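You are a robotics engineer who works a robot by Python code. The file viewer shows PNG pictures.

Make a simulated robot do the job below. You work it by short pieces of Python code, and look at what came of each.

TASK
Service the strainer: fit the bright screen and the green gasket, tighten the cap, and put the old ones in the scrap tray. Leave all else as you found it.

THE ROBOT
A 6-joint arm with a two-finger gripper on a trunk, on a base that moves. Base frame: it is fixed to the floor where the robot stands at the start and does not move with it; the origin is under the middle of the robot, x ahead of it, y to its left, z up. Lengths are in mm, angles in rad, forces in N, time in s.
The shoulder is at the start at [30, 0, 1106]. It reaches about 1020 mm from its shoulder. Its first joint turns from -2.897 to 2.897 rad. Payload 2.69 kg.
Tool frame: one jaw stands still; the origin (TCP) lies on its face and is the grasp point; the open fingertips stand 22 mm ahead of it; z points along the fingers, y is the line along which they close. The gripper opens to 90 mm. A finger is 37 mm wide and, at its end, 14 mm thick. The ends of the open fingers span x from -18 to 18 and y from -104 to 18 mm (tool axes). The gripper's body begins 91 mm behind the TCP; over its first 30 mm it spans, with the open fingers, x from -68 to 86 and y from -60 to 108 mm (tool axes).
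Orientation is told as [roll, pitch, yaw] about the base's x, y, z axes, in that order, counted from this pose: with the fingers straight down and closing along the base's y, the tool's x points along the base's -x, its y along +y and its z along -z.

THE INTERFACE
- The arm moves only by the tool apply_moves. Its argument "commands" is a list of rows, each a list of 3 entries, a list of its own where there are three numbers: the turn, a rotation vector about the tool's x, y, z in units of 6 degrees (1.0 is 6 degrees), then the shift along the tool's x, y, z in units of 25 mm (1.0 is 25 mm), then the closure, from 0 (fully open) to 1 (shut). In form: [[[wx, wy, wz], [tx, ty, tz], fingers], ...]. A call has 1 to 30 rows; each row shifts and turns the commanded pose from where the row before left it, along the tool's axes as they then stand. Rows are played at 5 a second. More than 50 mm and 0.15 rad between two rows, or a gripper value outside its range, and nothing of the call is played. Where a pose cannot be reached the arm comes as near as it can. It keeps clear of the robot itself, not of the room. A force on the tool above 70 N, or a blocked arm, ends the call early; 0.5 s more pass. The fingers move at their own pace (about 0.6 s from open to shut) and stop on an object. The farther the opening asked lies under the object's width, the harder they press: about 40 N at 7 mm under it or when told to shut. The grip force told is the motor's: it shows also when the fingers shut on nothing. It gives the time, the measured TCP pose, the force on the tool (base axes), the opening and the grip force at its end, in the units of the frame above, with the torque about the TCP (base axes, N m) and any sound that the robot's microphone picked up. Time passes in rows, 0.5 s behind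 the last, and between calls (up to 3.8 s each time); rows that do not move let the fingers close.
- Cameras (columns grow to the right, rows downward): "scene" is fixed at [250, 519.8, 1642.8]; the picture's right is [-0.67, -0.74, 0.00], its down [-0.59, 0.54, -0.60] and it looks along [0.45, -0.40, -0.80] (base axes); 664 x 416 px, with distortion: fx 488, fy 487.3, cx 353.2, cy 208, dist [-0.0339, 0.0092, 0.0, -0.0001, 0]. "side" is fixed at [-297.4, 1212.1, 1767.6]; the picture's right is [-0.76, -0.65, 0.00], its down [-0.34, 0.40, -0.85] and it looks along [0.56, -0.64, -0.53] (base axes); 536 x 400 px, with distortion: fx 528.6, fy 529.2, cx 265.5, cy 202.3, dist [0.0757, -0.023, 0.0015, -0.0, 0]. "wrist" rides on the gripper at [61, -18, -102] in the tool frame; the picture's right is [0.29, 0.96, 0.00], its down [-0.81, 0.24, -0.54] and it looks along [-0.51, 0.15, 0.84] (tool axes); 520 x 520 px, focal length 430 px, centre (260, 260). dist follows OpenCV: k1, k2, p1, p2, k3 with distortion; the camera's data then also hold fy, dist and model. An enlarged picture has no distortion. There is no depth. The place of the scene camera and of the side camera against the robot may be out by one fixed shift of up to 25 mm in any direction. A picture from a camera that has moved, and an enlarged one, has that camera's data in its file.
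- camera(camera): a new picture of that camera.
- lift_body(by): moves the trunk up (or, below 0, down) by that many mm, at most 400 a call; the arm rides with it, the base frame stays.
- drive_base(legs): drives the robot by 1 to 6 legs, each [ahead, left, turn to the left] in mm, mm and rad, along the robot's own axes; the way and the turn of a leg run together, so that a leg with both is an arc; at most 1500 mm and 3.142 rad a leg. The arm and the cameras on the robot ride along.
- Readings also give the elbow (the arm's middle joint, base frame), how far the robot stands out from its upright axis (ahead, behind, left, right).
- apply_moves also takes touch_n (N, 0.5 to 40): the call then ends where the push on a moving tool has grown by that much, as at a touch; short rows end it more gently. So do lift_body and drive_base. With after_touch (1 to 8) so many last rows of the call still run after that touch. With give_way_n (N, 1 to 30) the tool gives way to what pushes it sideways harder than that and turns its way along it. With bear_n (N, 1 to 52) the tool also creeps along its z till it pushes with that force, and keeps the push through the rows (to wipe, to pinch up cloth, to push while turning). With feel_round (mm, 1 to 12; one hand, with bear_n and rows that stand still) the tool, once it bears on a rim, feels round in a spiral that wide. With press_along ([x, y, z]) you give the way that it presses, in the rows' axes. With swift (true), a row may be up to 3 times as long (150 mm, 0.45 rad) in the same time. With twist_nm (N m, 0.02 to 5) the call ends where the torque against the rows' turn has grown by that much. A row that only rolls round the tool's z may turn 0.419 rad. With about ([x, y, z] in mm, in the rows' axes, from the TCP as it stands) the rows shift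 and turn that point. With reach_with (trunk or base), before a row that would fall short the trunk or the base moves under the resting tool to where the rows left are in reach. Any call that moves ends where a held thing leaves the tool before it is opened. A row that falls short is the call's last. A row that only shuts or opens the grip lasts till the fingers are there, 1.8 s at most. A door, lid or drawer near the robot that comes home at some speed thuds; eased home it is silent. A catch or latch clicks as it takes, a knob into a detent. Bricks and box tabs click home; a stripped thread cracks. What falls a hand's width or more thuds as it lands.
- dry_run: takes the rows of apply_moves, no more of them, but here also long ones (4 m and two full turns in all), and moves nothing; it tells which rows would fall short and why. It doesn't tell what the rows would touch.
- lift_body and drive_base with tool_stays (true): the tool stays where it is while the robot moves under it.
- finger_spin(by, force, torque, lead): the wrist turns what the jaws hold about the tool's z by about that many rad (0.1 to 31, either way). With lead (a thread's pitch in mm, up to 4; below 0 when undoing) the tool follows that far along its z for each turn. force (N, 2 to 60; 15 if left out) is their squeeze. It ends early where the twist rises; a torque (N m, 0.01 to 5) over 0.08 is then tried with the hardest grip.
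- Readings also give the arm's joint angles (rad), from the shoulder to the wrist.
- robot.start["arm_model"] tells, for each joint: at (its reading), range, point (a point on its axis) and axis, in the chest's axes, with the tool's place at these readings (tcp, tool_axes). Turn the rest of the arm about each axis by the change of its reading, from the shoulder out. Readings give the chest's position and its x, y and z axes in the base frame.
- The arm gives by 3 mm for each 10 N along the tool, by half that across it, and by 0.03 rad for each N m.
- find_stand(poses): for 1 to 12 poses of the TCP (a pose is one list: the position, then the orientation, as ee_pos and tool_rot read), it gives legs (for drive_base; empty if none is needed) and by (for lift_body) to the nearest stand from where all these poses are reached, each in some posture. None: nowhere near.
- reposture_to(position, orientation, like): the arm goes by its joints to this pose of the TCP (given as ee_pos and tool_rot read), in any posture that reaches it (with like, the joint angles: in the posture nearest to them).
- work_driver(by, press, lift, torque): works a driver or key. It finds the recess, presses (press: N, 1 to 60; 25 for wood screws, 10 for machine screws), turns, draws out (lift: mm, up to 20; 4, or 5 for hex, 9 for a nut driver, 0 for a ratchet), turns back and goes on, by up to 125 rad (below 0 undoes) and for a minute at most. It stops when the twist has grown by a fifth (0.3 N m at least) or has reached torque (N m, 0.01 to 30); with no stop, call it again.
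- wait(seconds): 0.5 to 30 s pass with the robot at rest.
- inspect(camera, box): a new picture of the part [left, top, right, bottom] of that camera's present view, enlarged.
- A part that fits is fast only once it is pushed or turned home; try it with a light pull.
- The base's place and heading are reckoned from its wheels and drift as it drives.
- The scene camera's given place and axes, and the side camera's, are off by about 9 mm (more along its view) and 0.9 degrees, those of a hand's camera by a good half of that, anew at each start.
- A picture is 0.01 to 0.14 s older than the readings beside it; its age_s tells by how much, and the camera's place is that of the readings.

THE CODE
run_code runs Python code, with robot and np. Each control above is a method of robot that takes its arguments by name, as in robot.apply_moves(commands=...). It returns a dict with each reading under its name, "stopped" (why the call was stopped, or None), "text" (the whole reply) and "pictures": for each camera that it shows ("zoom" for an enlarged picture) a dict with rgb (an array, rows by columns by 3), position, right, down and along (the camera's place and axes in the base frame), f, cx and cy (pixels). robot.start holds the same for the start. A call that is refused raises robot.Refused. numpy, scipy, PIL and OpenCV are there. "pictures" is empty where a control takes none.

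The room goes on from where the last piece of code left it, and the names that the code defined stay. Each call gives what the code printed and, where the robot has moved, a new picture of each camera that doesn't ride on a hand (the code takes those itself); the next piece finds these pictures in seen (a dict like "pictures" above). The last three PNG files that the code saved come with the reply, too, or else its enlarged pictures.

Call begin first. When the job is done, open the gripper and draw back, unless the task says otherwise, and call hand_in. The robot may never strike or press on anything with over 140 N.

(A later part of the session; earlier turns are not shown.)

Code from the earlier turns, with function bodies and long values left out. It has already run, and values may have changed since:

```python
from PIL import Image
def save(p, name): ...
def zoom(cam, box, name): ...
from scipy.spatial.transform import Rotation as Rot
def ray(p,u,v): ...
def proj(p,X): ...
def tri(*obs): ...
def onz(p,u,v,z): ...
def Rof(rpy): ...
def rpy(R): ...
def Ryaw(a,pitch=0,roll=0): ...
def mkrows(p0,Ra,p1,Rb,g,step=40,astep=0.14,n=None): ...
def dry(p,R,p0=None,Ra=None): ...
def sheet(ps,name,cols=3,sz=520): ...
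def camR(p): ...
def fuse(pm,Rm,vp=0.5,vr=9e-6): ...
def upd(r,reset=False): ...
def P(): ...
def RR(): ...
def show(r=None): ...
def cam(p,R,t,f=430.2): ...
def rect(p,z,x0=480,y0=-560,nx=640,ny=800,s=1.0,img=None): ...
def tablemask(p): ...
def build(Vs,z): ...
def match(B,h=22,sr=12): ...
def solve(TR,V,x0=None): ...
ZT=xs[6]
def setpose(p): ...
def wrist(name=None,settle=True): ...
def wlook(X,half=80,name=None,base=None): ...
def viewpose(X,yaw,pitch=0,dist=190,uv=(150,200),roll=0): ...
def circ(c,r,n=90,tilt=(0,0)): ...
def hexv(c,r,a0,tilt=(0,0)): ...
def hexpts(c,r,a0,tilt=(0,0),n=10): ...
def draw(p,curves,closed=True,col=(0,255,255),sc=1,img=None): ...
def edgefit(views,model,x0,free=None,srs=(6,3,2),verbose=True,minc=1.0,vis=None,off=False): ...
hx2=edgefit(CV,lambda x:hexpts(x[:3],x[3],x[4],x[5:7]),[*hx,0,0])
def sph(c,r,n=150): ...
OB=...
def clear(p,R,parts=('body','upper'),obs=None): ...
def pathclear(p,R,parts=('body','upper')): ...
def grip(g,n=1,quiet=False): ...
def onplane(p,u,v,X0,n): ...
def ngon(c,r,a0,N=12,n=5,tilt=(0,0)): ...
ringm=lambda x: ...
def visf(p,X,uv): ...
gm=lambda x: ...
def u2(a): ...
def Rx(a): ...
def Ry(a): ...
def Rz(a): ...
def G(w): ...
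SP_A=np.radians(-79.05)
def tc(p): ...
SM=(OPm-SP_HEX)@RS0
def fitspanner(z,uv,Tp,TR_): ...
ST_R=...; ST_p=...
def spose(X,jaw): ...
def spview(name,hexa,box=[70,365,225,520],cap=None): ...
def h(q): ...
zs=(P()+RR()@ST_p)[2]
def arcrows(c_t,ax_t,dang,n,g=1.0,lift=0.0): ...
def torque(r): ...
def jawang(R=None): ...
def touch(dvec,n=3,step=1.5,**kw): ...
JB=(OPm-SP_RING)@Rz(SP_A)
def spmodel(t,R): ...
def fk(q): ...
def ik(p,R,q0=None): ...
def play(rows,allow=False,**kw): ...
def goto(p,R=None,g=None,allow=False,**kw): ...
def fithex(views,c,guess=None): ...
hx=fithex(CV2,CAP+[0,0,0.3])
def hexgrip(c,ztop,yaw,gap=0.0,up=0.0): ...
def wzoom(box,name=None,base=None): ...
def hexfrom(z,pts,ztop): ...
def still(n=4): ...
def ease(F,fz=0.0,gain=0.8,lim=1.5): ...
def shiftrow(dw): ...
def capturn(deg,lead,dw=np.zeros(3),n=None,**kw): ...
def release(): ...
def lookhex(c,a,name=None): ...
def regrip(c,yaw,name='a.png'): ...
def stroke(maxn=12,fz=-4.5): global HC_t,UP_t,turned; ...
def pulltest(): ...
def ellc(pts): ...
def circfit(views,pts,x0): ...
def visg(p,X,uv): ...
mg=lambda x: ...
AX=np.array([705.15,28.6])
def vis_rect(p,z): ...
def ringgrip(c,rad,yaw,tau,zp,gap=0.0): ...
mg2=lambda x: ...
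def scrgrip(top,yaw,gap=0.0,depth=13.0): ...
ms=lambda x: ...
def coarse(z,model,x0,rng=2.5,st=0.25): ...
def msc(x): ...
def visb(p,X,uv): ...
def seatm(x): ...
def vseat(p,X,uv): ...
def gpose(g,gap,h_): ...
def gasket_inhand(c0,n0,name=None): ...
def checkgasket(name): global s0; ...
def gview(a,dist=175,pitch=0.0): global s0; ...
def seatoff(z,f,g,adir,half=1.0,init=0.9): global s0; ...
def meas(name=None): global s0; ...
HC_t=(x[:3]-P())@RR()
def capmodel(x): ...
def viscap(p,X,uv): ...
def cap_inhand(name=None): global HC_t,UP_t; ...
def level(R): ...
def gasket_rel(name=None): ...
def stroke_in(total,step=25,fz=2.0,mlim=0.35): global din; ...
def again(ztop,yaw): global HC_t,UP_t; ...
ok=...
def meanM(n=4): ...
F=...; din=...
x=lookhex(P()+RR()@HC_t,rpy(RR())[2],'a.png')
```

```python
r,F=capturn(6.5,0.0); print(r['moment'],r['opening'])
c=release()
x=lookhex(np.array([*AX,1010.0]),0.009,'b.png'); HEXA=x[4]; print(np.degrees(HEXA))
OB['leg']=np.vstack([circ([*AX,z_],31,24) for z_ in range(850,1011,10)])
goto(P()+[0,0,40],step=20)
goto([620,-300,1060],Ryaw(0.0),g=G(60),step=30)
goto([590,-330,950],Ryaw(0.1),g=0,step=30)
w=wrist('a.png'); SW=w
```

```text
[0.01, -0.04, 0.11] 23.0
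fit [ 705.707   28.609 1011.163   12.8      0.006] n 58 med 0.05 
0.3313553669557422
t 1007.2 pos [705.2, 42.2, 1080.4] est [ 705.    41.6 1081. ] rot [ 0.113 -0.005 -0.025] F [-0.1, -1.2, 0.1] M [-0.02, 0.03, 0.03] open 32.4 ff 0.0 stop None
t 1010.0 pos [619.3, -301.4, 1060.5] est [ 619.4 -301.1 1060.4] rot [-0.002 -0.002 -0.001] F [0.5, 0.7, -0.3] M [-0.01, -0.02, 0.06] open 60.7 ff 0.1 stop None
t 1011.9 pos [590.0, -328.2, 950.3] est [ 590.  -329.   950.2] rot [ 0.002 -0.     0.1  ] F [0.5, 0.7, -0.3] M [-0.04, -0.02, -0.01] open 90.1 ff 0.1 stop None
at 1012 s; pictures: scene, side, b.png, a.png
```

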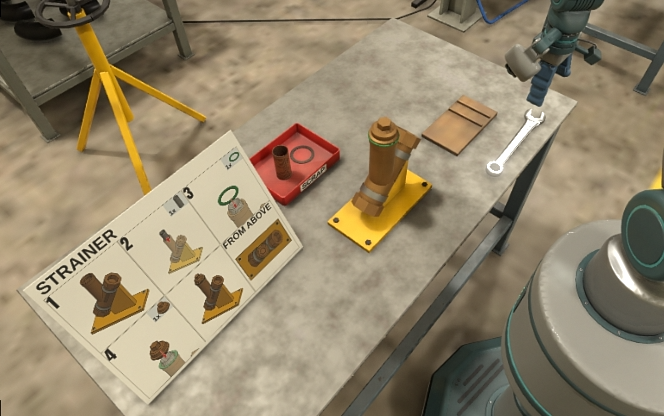

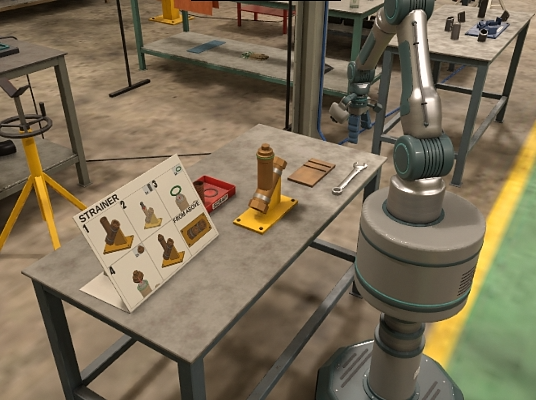

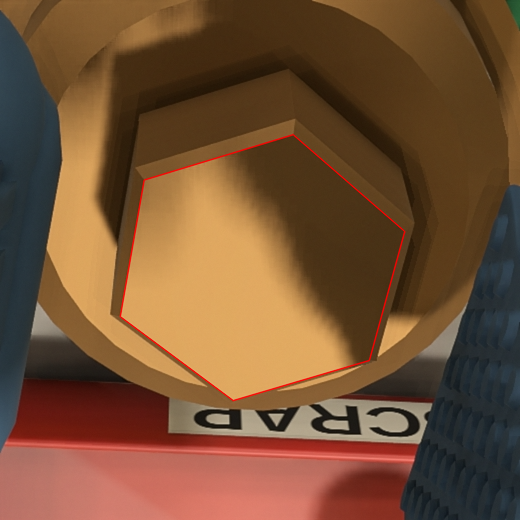

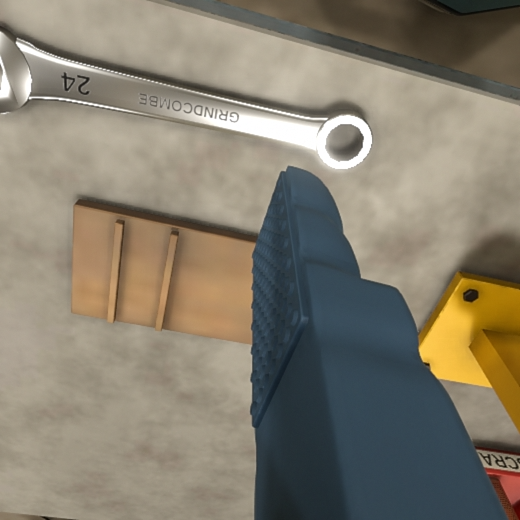

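```python
goto([570,-385,950],Ryaw(0.15),step=30)
w=wrist('a.png')
r0=onz(SW,345,141,753.3); print(r0)
zr=wlook(r0,half=45,base=w)
fr=edgefit([zr],lambda x:[circ(x[:3],18.7),circ(x[:3],13.55)],coarse(zr,lambda x:[circ(x[:3],18.7),circ(x[:3],13.55)],r0),free=[0,1],srs=(5,3,2))
def jawlines(x,n=20):
    J=np.array([x[0],x[1],744.2])+JB@Rz(x[2]).T; s=np.linspace(0.05,0.9,n)[:,None]
    return [J[0]*(1-s)+J[1]*s,J[3]*(1-s)+J[2]*s]
hd=r0+240*u2(SP_A); hd[2]=748
zo=wlook(hd,half=55,base=w)
Image.fromarray(np.hstack([draw(zr,[circ(fr,18.7)],col=(255,0,0),sc=1),draw(zo,jawlines([fr[0],fr[1],SP_A]),closed=False,col=(255,0,0))])).save('b.png')
```

```text
t 1013.5 pos [570.7, -382.7, 948.8] est [ 570.2 -384.2  949.6] rot [-0.001 -0.     0.15 ] F [1.0, 0.0, 0.3] M [0.02, 0.02, 0.02] open 90.1 ff 0.0 stop None
[ 597.268 -260.05   753.3  ]
fit [ 598.161 -258.508  753.3  ] n 167 med 0.67
at 1014 s; pictures: scene, side, a.png, b.png
```

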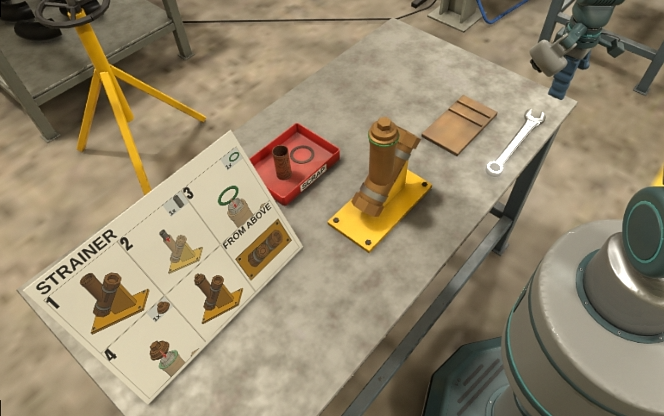

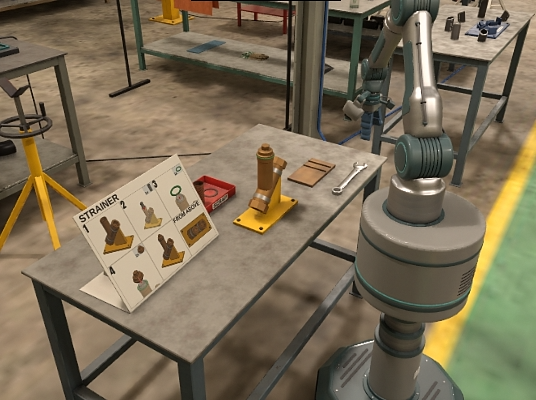

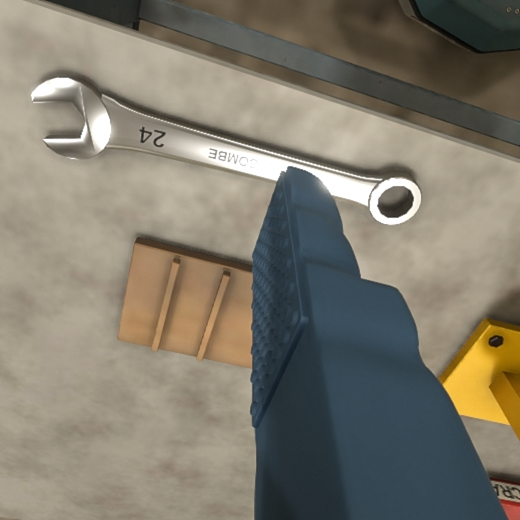

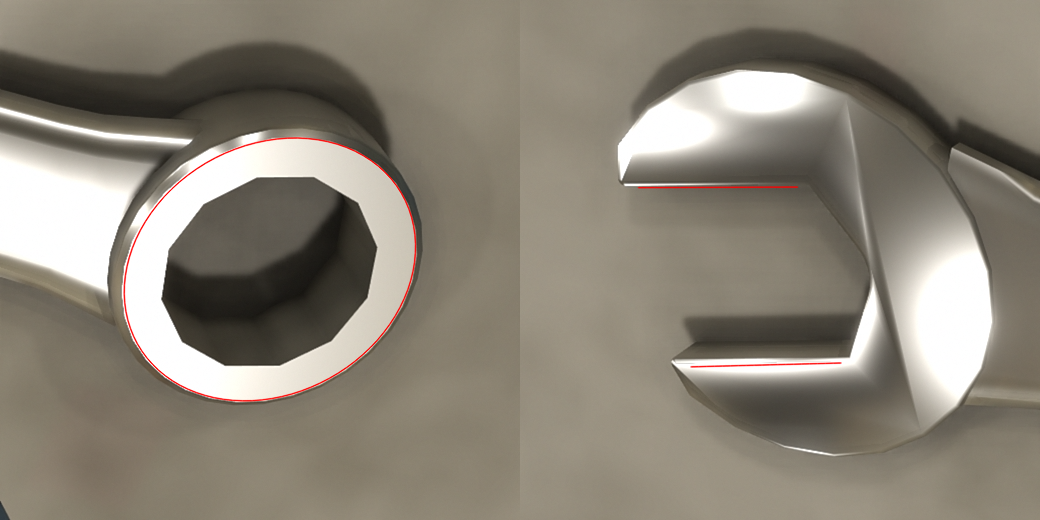

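```python
SA2=SP_A-np.radians(0.1); RING2=np.array([fr[0],fr[1],753.3])
gp=RING2+100*u2(SA2); gp[2]=ZT
Rg=Ryaw(SA2)@Rx(np.radians(-8))
pg=gp+14.5*u2(SA2+np.pi/2)-Rg@[0,0,22]
goto(pg+[0,0,100],Rg,g=G(30),step=30)
goto(pg+[0,0,14],Rg,step=15)
w=wrist()
hl=[np.array([gp+s*12*u2(SA2+np.pi/2)+t*u2(SA2)+[0,0,7] for t in(-60,90)]) for s in(-1,1)]
Image.fromarray(draw(w,hl,sc=2,col=(255,0,0))).save('a.png')
```

```text
t 1016.9 pos [627.4, -354.8, 861.7] est [ 627.7 -354.7  861.9] rot [ 0.139  0.002 -1.382] F [-0.1, 0.3, -1.3] M [0.03, -0.02, 0.0] open 29.7 ff 0.0 stop None
t 1018.4 pos [627.9, -356.6, 776.1] est [ 628.1 -355.5  776.2] rot [ 0.139  0.001 -1.381] F [0.0, 0.6, 0.5] M [-0.03, 0.02, 0.0] open 29.7 ff 0.0 stop None
at 1019 s; pictures: scene, side, a.png
```

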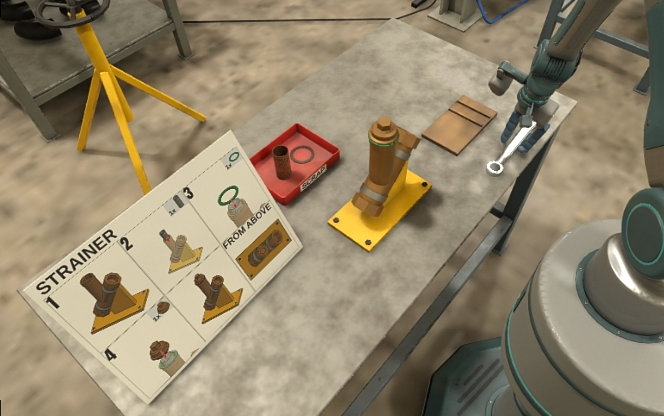

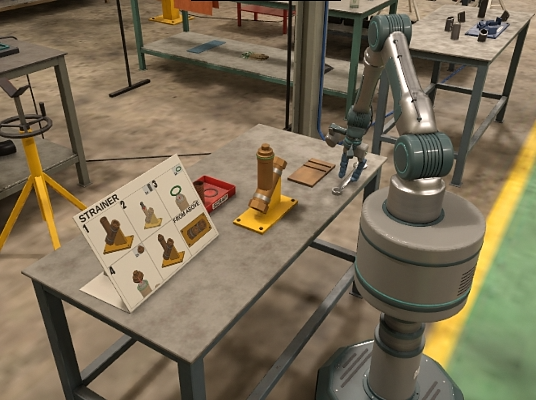

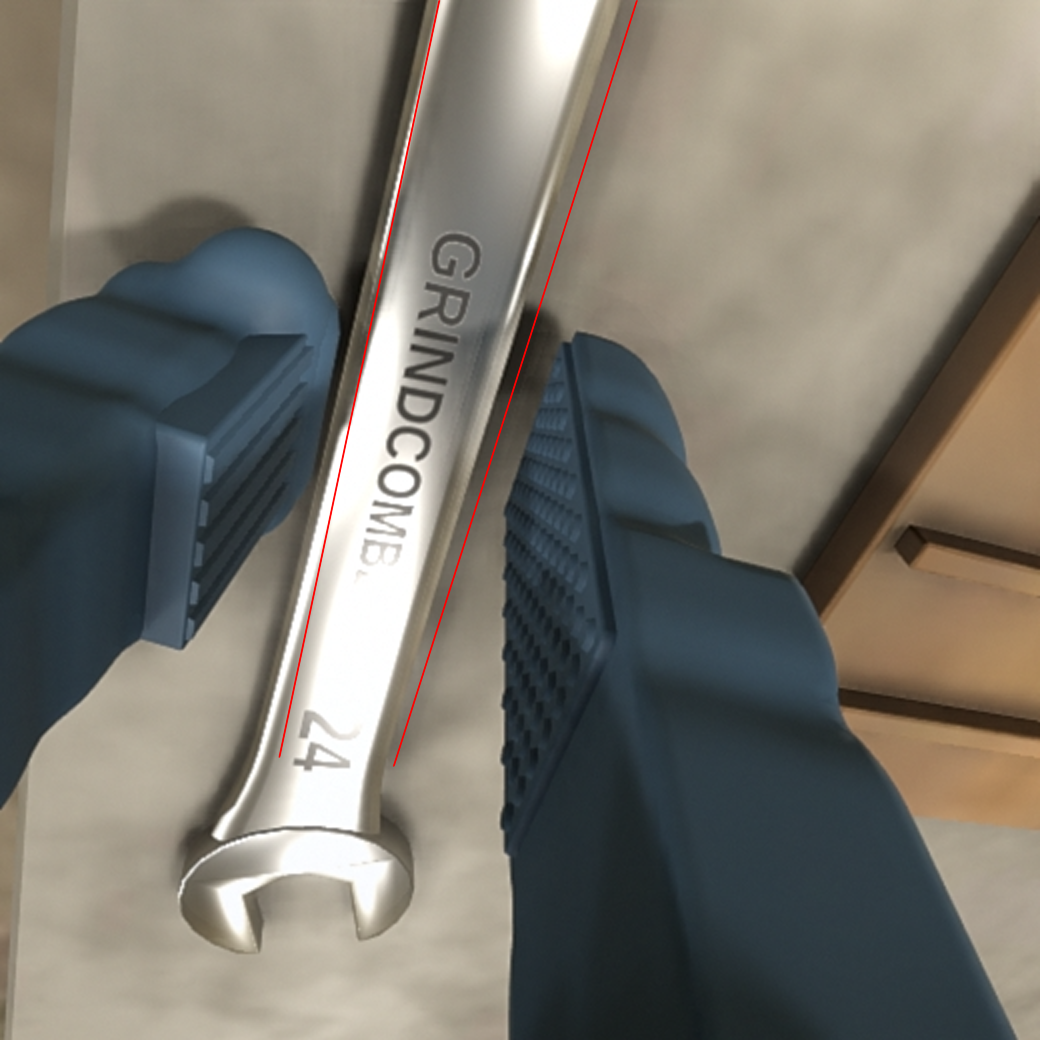

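```python
goto(P()+[0,0,-3]-0.6*u2(SA2+np.pi/2),quiet=True)
r=touch([0,0,-15],n=3,step=1.0)
assert r['stopped'] and P()[2]<764.5
dz=list(RR().T@np.array([0,0,-0.4])/25)
r=play([[[0,0,0],dz,G(26)],[[0,0,0],dz,G(24)],[[0,0,0],dz,G(22)],[[0,0,0],[0,0,0],G(19)],[[0,0,0],[0,0,0],G(15)],[[0,0,0],[0,0,0],1.0],[[0,0,0],[0,0,0],1.0]]); show()
W_g2=wrist(); pG2,RG2=P(),RR()
assert 22<r['opening']<25
goto(P()+[0,0,15],step=3); print(still())
w=wrist(); zz=wzoom([85,390,215,520],None,w)
Image.fromarray(draw(zz,[(ST_p+SM@ST_R.T)@RR().T+P()],closed=False,sc=2,col=(255,0,0))).save('a.png')
```

```text
t 1022.8 pos [627.7, -353.9, 761.4] est [ 627.7 -353.9  761.4] rot [ 0.137  0.002 -1.381] F [0.5, 0.5, 1.5] M [0.01, 0.05, -0.02] open 29.7 ff 0.1 stop stopped in row 14: the force on the tool changed by as much as was asked; the commanded pose now lies on the row's line, as far along as the tool got
t 1024.8 pos [627.9, -354.1, 761.0] est [ 627.8 -354.   760.6] rot [ 0.139 -0.001 -1.382] F [-0.9, 0.9, 1.7] M [-0.06, -0.08, -0.02] open 23.7 ff 38.7 stop None
t 1026.7 pos [628.4, -356.0, 776.9] est [ 628.1 -355.   776.6] rot [ 0.142 -0.002 -1.383] F [-0.6, 0.4, -4.1] M [0.09, -0.04, 0.02] open 23.7 ff 38.9 stop None
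[ 0.06 -0.01 -2.61]
at 1028 s; pictures: scene, side, a.png
```

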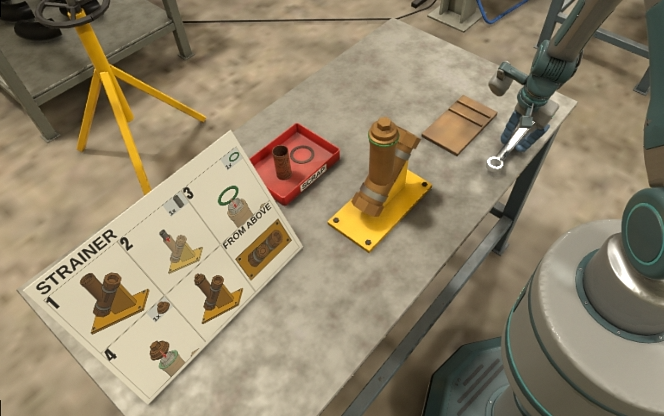

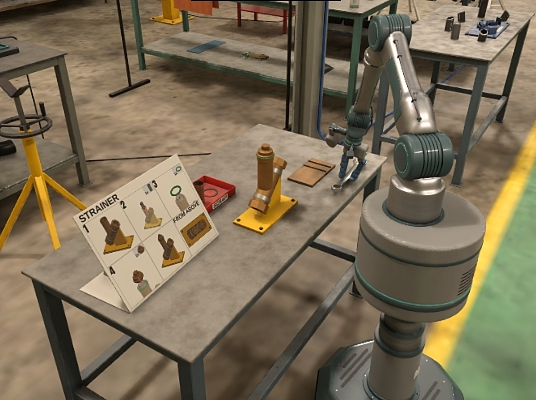

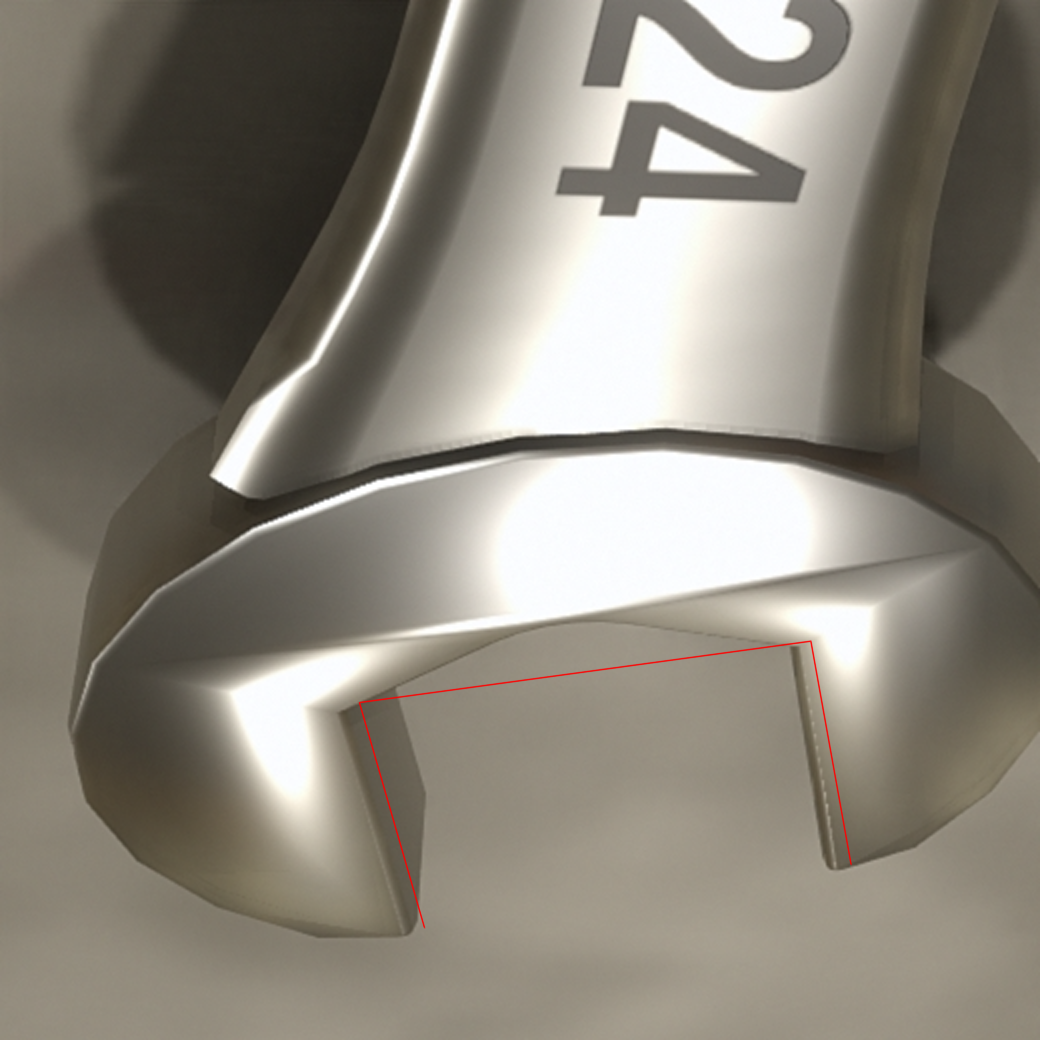

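```python
p0=ST_p+[0,-0.5,-0.7]
ST_p,ST_R=fitspanner(zz,[h(q) for q in [(407,934),(340,712),(796,648),(834,869)]],p0,ST_R)
print(ST_p,np.degrees(Rot.from_matrix(RG2@ST_R).as_euler('xyz')),(pG2+RG2@ST_p))
CAP=np.array([*AX,1010.2]); J0=HEXA
goto([615,-340,900],step=25)
goto([600,-200,1075],step=30)
p,R=spose(np.array([*AX,1008.6])-28*u2(J0),J0)
goto([p[0],p[1],1075],R,step=30,astep=0.08)
goto(p+[0,0,20],R,step=15)
goto(p,R,step=2,touch_n=2.5)
print(still())
z=spview('a.png',HEXA,box=[90,390,220,520]); zoom('side',[245,130,295,170],'b.png')
```

```text
[-0.302 -0.3   -0.079 -0.005  0.004 -0.003] [-0.253  0.562  0.4   -0.566 -0.634 -0.276  0.528  0.44 ]
[-143.797   -7.514   12.576] [ -0.492   0.783 -63.569] [ 649.331 -496.961  748.331]
t 1029.8 pos [615.1, -339.4, 900.4] est [ 615.  -339.7  900.2] rot [ 0.141 -0.001 -1.383] F [0.0, 0.9, -2.5] M [0.11, 0.01, 0.01] open 23.7 ff 38.4 stop None
t 1032.1 pos [601.3, -198.1, 1074.7] est [ 600.9 -198.7 1074.8] rot [ 0.141 -0.002 -1.384] F [-0.1, -0.4, -2.7] M [0.11, -0.01, -0.01] open 23.7 ff 38.5 stop None
t 1035.9 pos [537.9, 70.7, 1073.9] est [ 538.3   70.9 1074.1] rot [ 0.153 -0.01  -0.269] F [0.2, -0.5, -3.4] M [0.06, 0.09, 0.03] open 23.7 ff 39.1 stop None
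t 1037.2 pos [539.4, 72.1, 1041.0] est [ 539.6   72.  1040.6] rot [ 0.152 -0.013 -0.268] F [0.0, 0.3, -2.5] M [0.05, 0.07, 0.01] open 23.7 ff 38.9 stop None
t 1039.8 pos [539.4, 70.4, 1020.8] est [ 539.7   71.4 1020.4] rot [ 0.155 -0.014 -0.269] F [0.3, -0.2, -3.3] M [0.03, 0.08, 0.0] open 23.7 ff 38.9 stop None
[-0.18 -0.12 -2.78]
at 1041 s; pictures: scene, side, a.png, b.png
```

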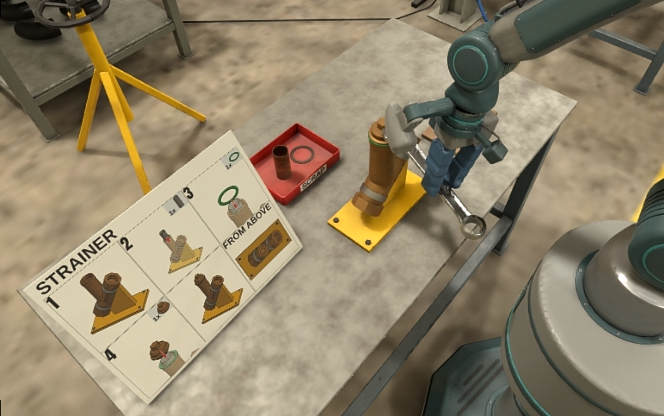

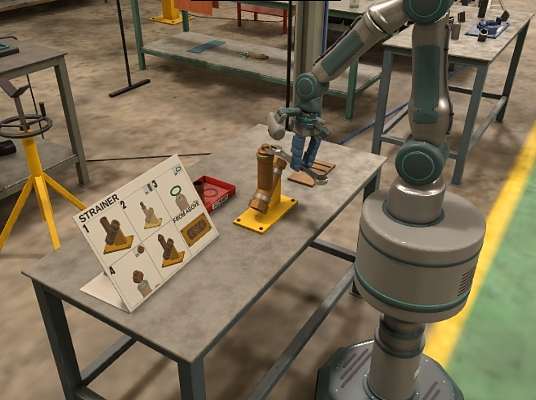

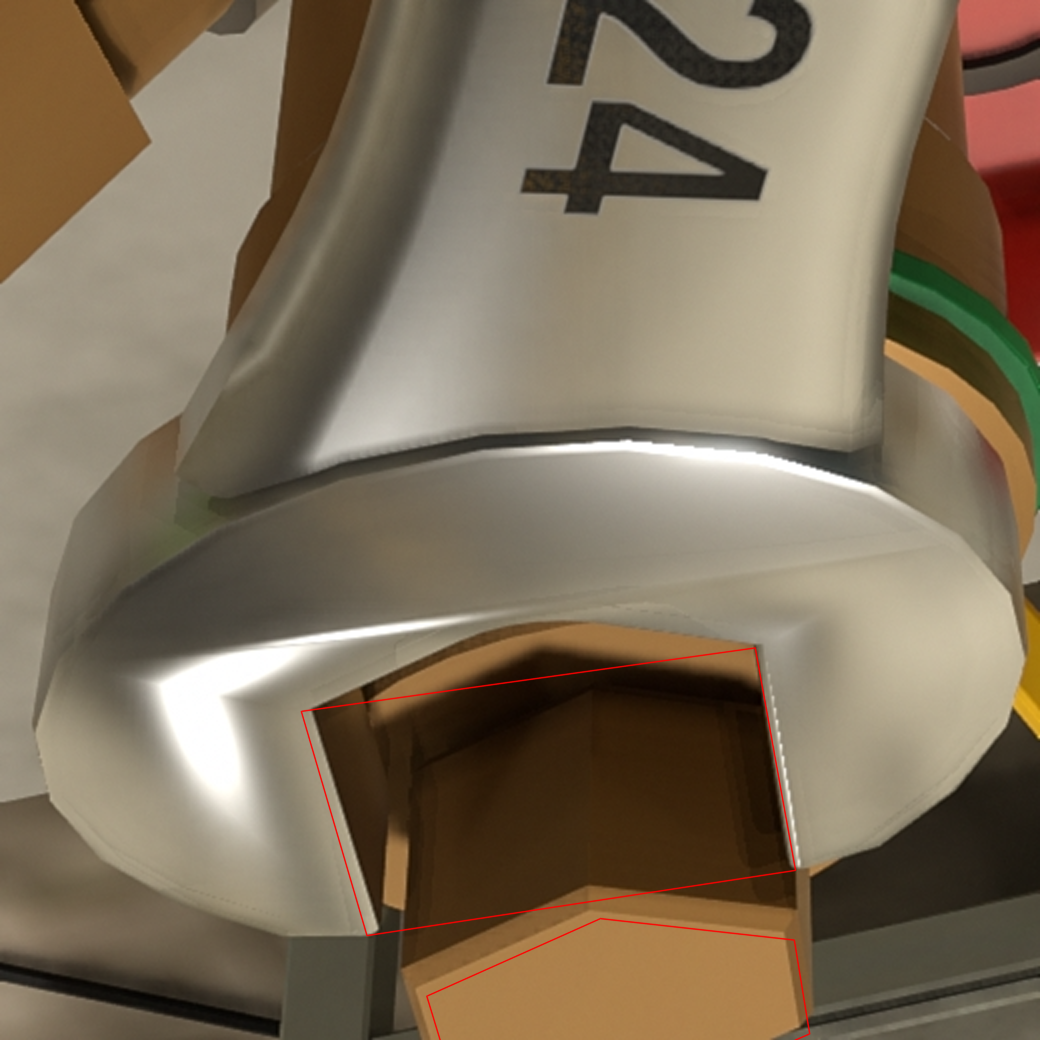

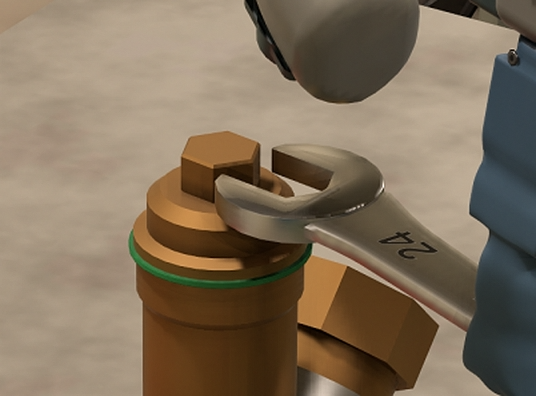

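```python
import inspect as _ins
print(P(), rpy(RR()) if callable(rpy) else rpy)
print('J0',np.degrees(J0),'HEXA',np.degrees(HEXA),'jawang',np.degrees(jawang()))
print(ST_p,ST_R)
z=spview('sp.png',HEXA,[90,390,220,520])
```

```text
[ 539.609   70.849 1020.46 ] [ 0.156 -0.014 -0.269]
J0 0.3313553669557422 HEXA 0.3313553669557422 jawang 0.28578073276970295
[-143.797   -7.514   12.576] [[-0.963  0.27  -0.014]
 [ 0.265  0.952  0.153]
 [ 0.054  0.144 -0.988]]
at 1042 s; pictures: scene, side, sp.png
```

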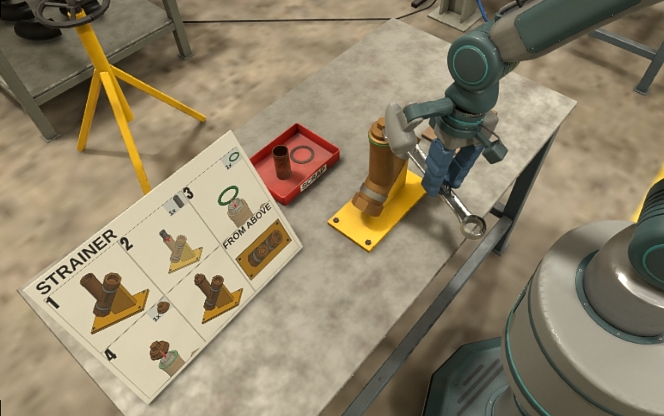

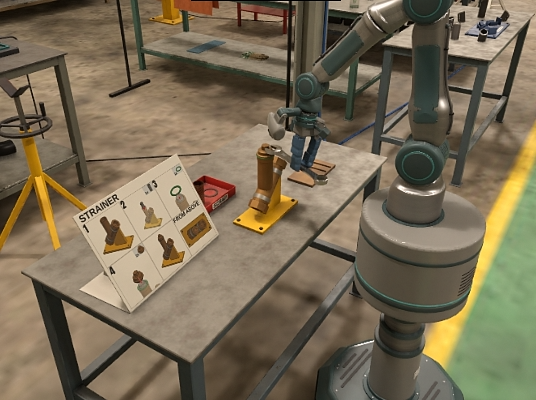

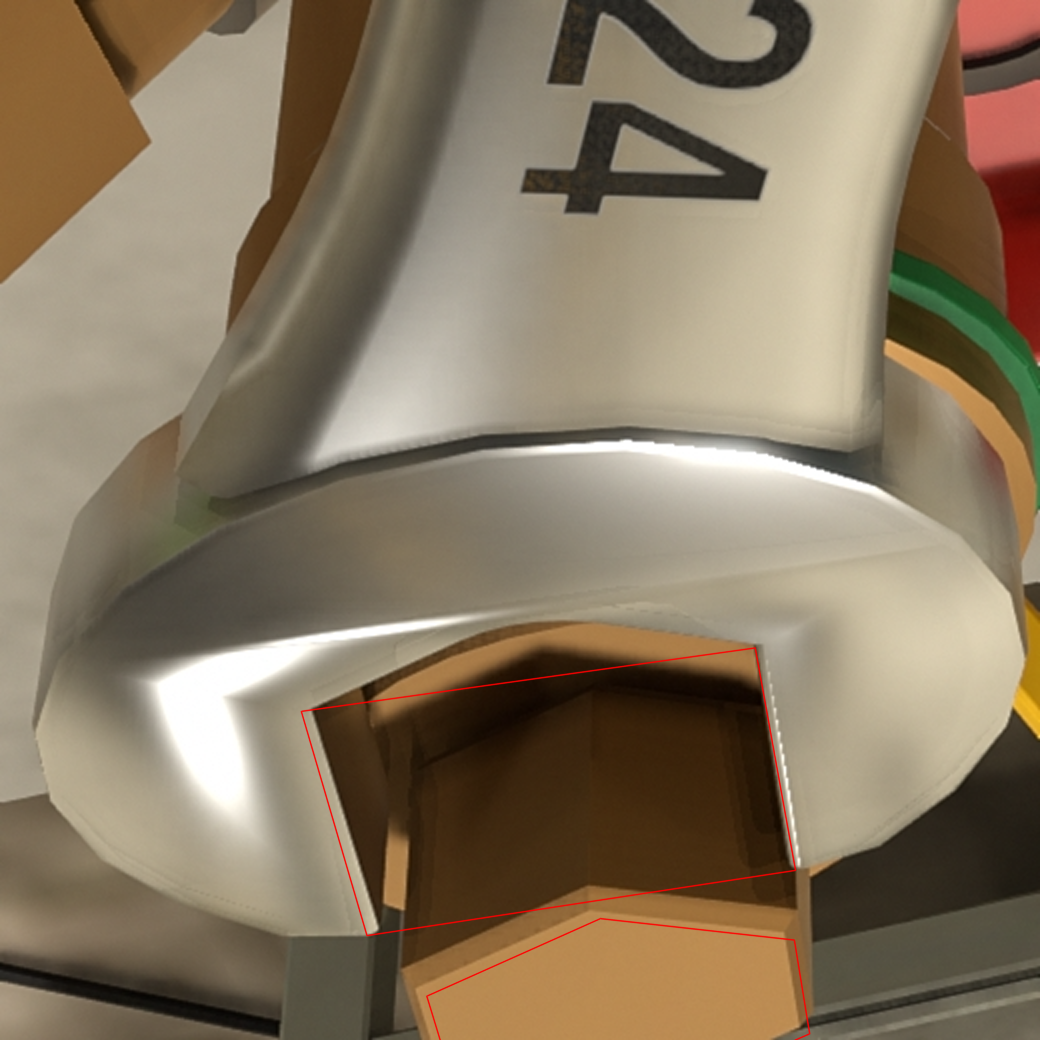

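```python
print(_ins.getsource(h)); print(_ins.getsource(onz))
def loc(p): return Rz(J0).T@(np.array(p)-CAP)
hx=[onz(z,h(q),1010.2) for q in [(420,990),(590,909),(785,931)]]
hx2=[onz(z,h(q),1009.0) for q in [(402,970),(589,885),(797,908)]]
zs=(P()+RR()@ST_p)[2]
jw=[onz(z,h(q),zs) for q in [(377,930),(312,711),(757,646),(796,867)]]
print(zs)
for L in (hx,hx2,jw): print(np.round([loc(p) for p in L],2))
print(loc(P()+RR()@ST_p))
```

```text
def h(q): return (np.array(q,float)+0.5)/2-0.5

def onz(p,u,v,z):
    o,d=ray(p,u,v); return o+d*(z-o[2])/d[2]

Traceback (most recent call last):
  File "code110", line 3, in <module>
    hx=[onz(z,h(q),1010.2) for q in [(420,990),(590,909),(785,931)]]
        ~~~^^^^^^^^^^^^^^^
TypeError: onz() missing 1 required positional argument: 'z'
at 1042 s; pictures: none, as the robot has not moved
```

```python
def loc(p): return Rz(J0).T@(np.array(p)-CAP)
hx=[onz(z,*h(q),1010.2) for q in [(420,990),(590,909),(785,931)]]
hx2=[onz(z,*h(q),1009.0) for q in [(402,970),(589,885),(797,908)]]
zs=(P()+RR()@ST_p)[2]
jw=[onz(z,*h(q),zs) for q in [(377,930),(312,711),(757,646),(796,867)]]
print(zs)
for L in (hx,hx2,jw): print(np.round([loc(p) for p in L],2))
print(loc(P()+RR()@ST_p), CAP)
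```

```text
1008.9124190555032
[[ -7.24 -11.35   0.  ]
 [-14.1   -0.45   0.  ]
 [ -7.67  10.64   0.  ]]
[[ -7.52 -12.45  -1.2 ]
 [-14.55  -0.48  -1.2 ]
 [ -7.79  11.41  -1.2 ]]
[[-12.75 -13.19  -1.29]
 [-38.57 -12.98  -1.29]
 [-38.82  11.52  -1.29]
 [-12.77  11.73  -1.29]]
[-28.198  -1.105  -1.288] [ 705.15   28.6  1010.2 ]
at 1042 s; pictures: none, as the robot has not moved
```

```python
u=np.r_[np.cos(J0),np.sin(J0),0]; v=np.r_[-np.sin(J0),np.cos(J0),0]
print(u2(J0))
F0=still(); print('F0',F0)
r=touch(8*u+0.3*v,n=4,step=1.0); print(r['stopped'], loc(P()+RR()@ST_p), still())
if not r['stopped']:
    r=touch(18*u,n=4,step=1.0); print(r['stopped'], loc(P()+RR()@ST_p), still())
z=spview('sp.png',HEXA,[90,390,220,520])
```

```text
[1.    0.006 0.   ]
F0 [-0.13  0.04 -2.91]
t 1044.8 pos [548.1, 72.9, 1020.3] est [ 547.7   71.5 1020.4] rot [ 0.156 -0.014 -0.269] F [-0.7, -0.9, -2.9] M [0.05, 0.07, -0.05] open 23.7 ff 38.9 stop None
None [-20.113  -0.517  -1.306] [ 0.29 -0.53 -2.84]
t 1050.0 pos [566.1, 71.8, 1019.1] est [ 565.8   71.7 1020.2] rot [ 0.156 -0.015 -0.27 ] F [-1.1, -2.6, -2.5] M [0.02, 0.06, -0.29] open 23.7 ff 38.4 stop None
None [-2.047 -0.542 -1.499] [ 0.53 -2.37 -2.83]
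at 1051 s; pictures: scene, side, sp.png
```

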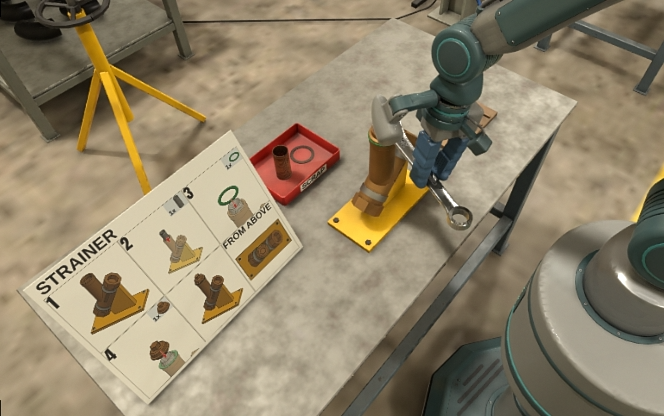

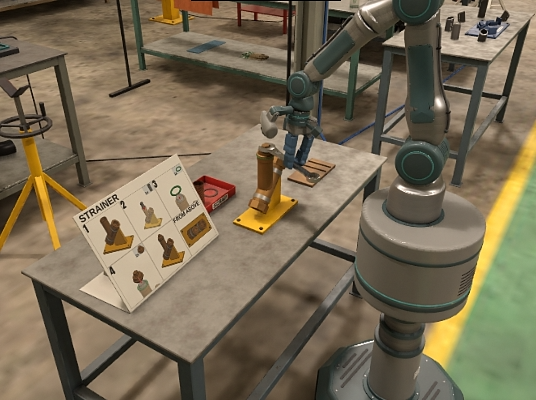

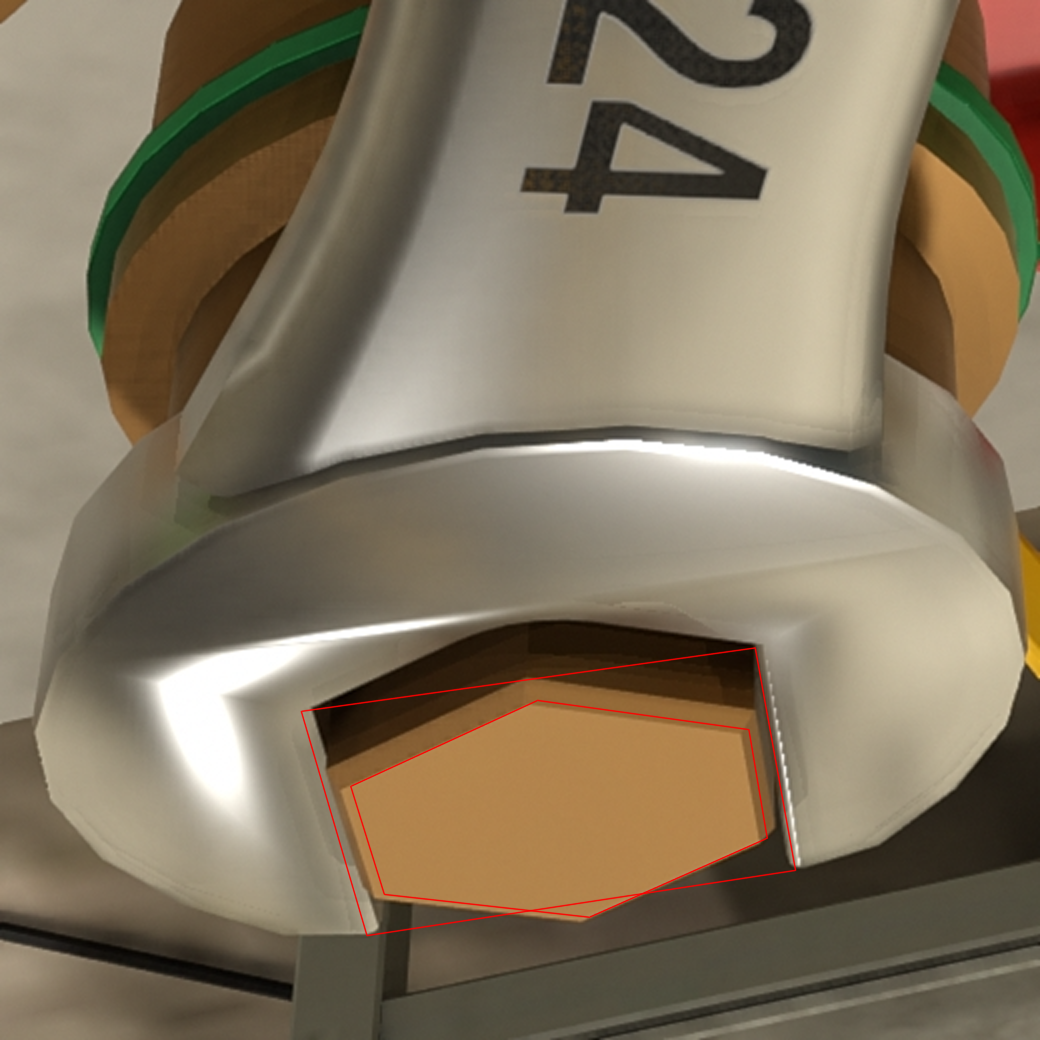

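```python
r=touch(2.0*u-0.4*v,n=4,step=0.7); print(r['stopped'], loc(P()+RR()@ST_p), still())
M,F=meanM(3); print(M,F)
def capT(M,F):
    d=(P()-CAP)/1000
    return (np.cross(d,F)+M)[2]
print('T',capT(M,F))
c_t=RR().T@(np.r_[CAP[:2],(P()+RR()@ST_p)[2]]-P()); ax_t=RR().T@np.array([0,0,1.0])
print(c_t, ST_p+ST_R@np.array([-0.8,0,0]), ax_t, ST_R[:,2])
z=spview('sp.png',HEXA,[90,390,220,520])
```

```text
t 1052.5 pos [567.0, 73.3, 1019.0] est [ 567.9   71.6 1019.9] rot [ 0.154 -0.016 -0.27 ] F [-0.7, -2.1, -3.2] M [0.05, 0.07, -0.25] open 23.7 ff 38.3 stop None
None [ 0.031 -0.647 -1.643] [-0.91 -2.25 -3.09]
[ 0.023  0.103 -0.267] [-0.567 -2.    -2.933]
T 0.032300469700730805
[-143.598   -6.915   12.666] [-143.027   -7.726   12.532] [-0.016  0.154 -0.988] [-0.014  0.153 -0.988]
at 1055 s; pictures: scene, side, sp.png
```

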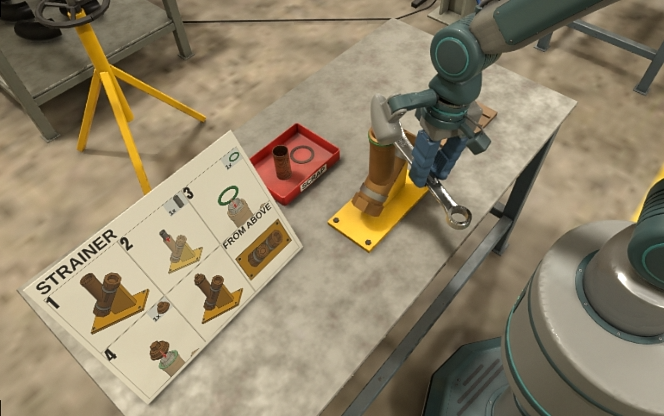

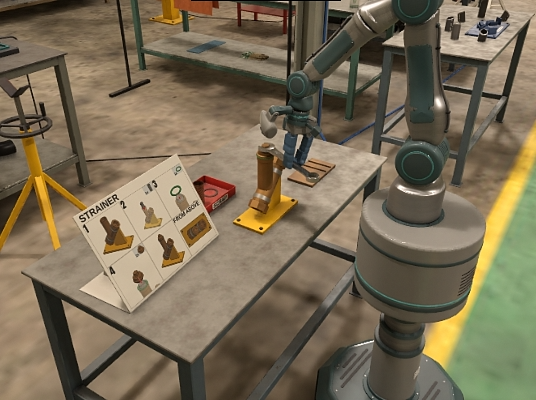

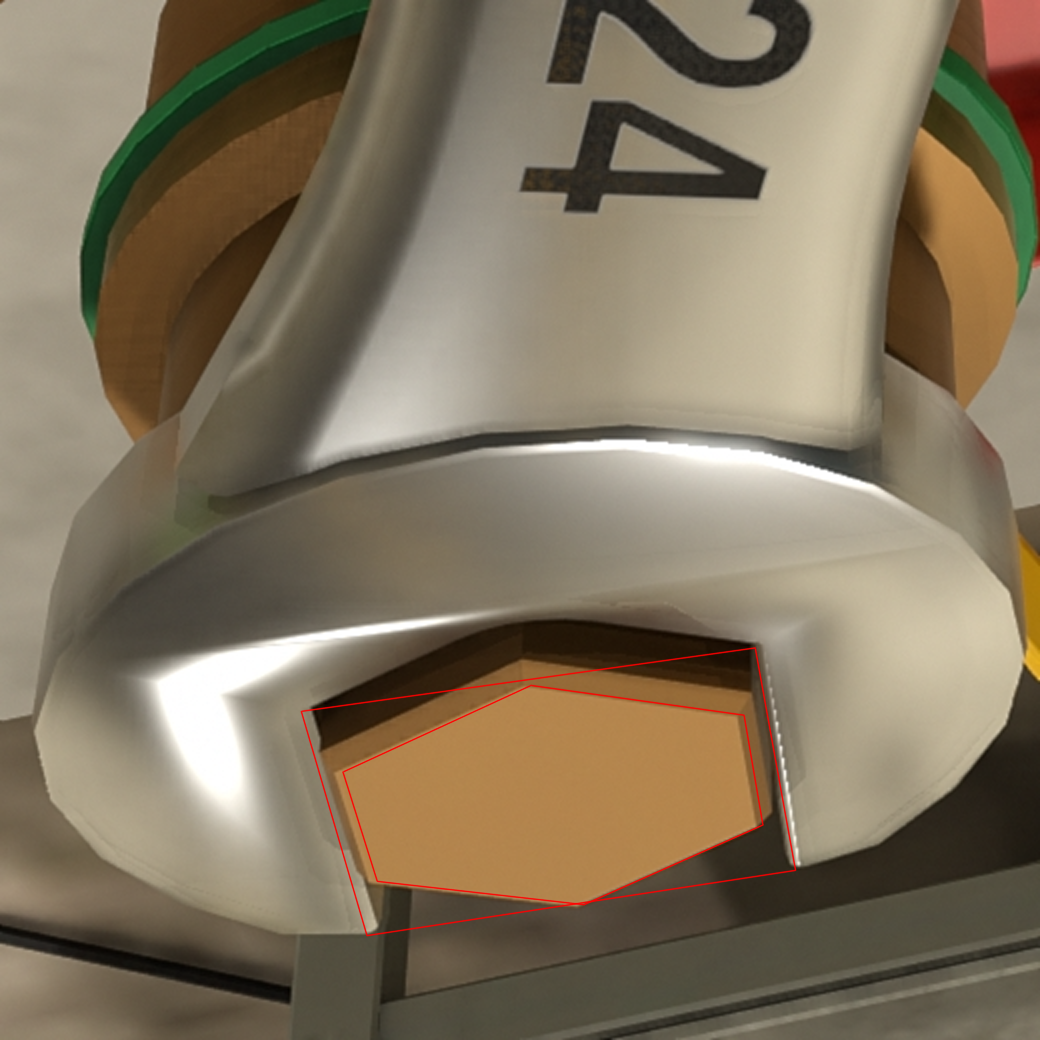

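```python
c_t=ST_p+ST_R@np.array([-0.2,0.3,0]); ax_t=ST_R[:,2]
LOG=[]
def step(dang,n=2):
    r=play(arcrows(c_t,ax_t,np.radians(dang)/n,n)+[[[0,0,0],[0,0,0],1.0]]*2)
    M,F=meanM(2)
    T=capT(M,F); a=np.degrees(jawang())
    Fl=Rz(jawang()).T@F
    heard=[l for l in r['text'].split('\n') if 'heard' in l]
    print('jaw %.1f T %.2f (T1 %.2f) Floc'%(a,T,torque(r)),np.round(Fl,1),'Mz %.2f'%M[2],'seat',np.round(Rz(jawang()).T@(P()+RR()@ST_p-CAP),1),heard)
    LOG.append((a,T))
    return T
for i in range(6):
    T=step(-1.5)
    if T>1.0: break
z=spview('sp.png',jawang()+np.radians(3),[90,390,220,520])
```

```text
jaw -1.3 T 0.18 (T1 0.25) Floc [ 1.6 -3.6 -3.4] Mz -0.24 seat [ 0.4 -0.4 -2. ] []
jaw -2.8 T 0.09 (T1 0.28) Floc [ 1.1 -2.8 -3.5] Mz -0.25 seat [ 0.3 -0.3 -2. ] []
jaw -4.3 T 0.09 (T1 0.32) Floc [ 0.4 -1.9 -2. ] Mz -0.15 seat [ 0.3 -0.2 -2. ] []
jaw -5.8 T 0.15 (T1 0.31) Floc [ 2.2 -3.2 -2.4] Mz -0.19 seat [ 0.4 -0.4 -2. ] []
jaw -7.3 T 0.21 (T1 0.40) Floc [ 0.6 -4.4 -2.7] Mz -0.37 seat [ 0.4 -0.3 -1.9] []
jaw -8.8 T 0.15 (T1 0.39) Floc [ 1.3 -3.8 -2.8] Mz -0.32 seat [ 0.5 -0.2 -2.1] []
at 1067 s; pictures: scene, side, sp.png
```

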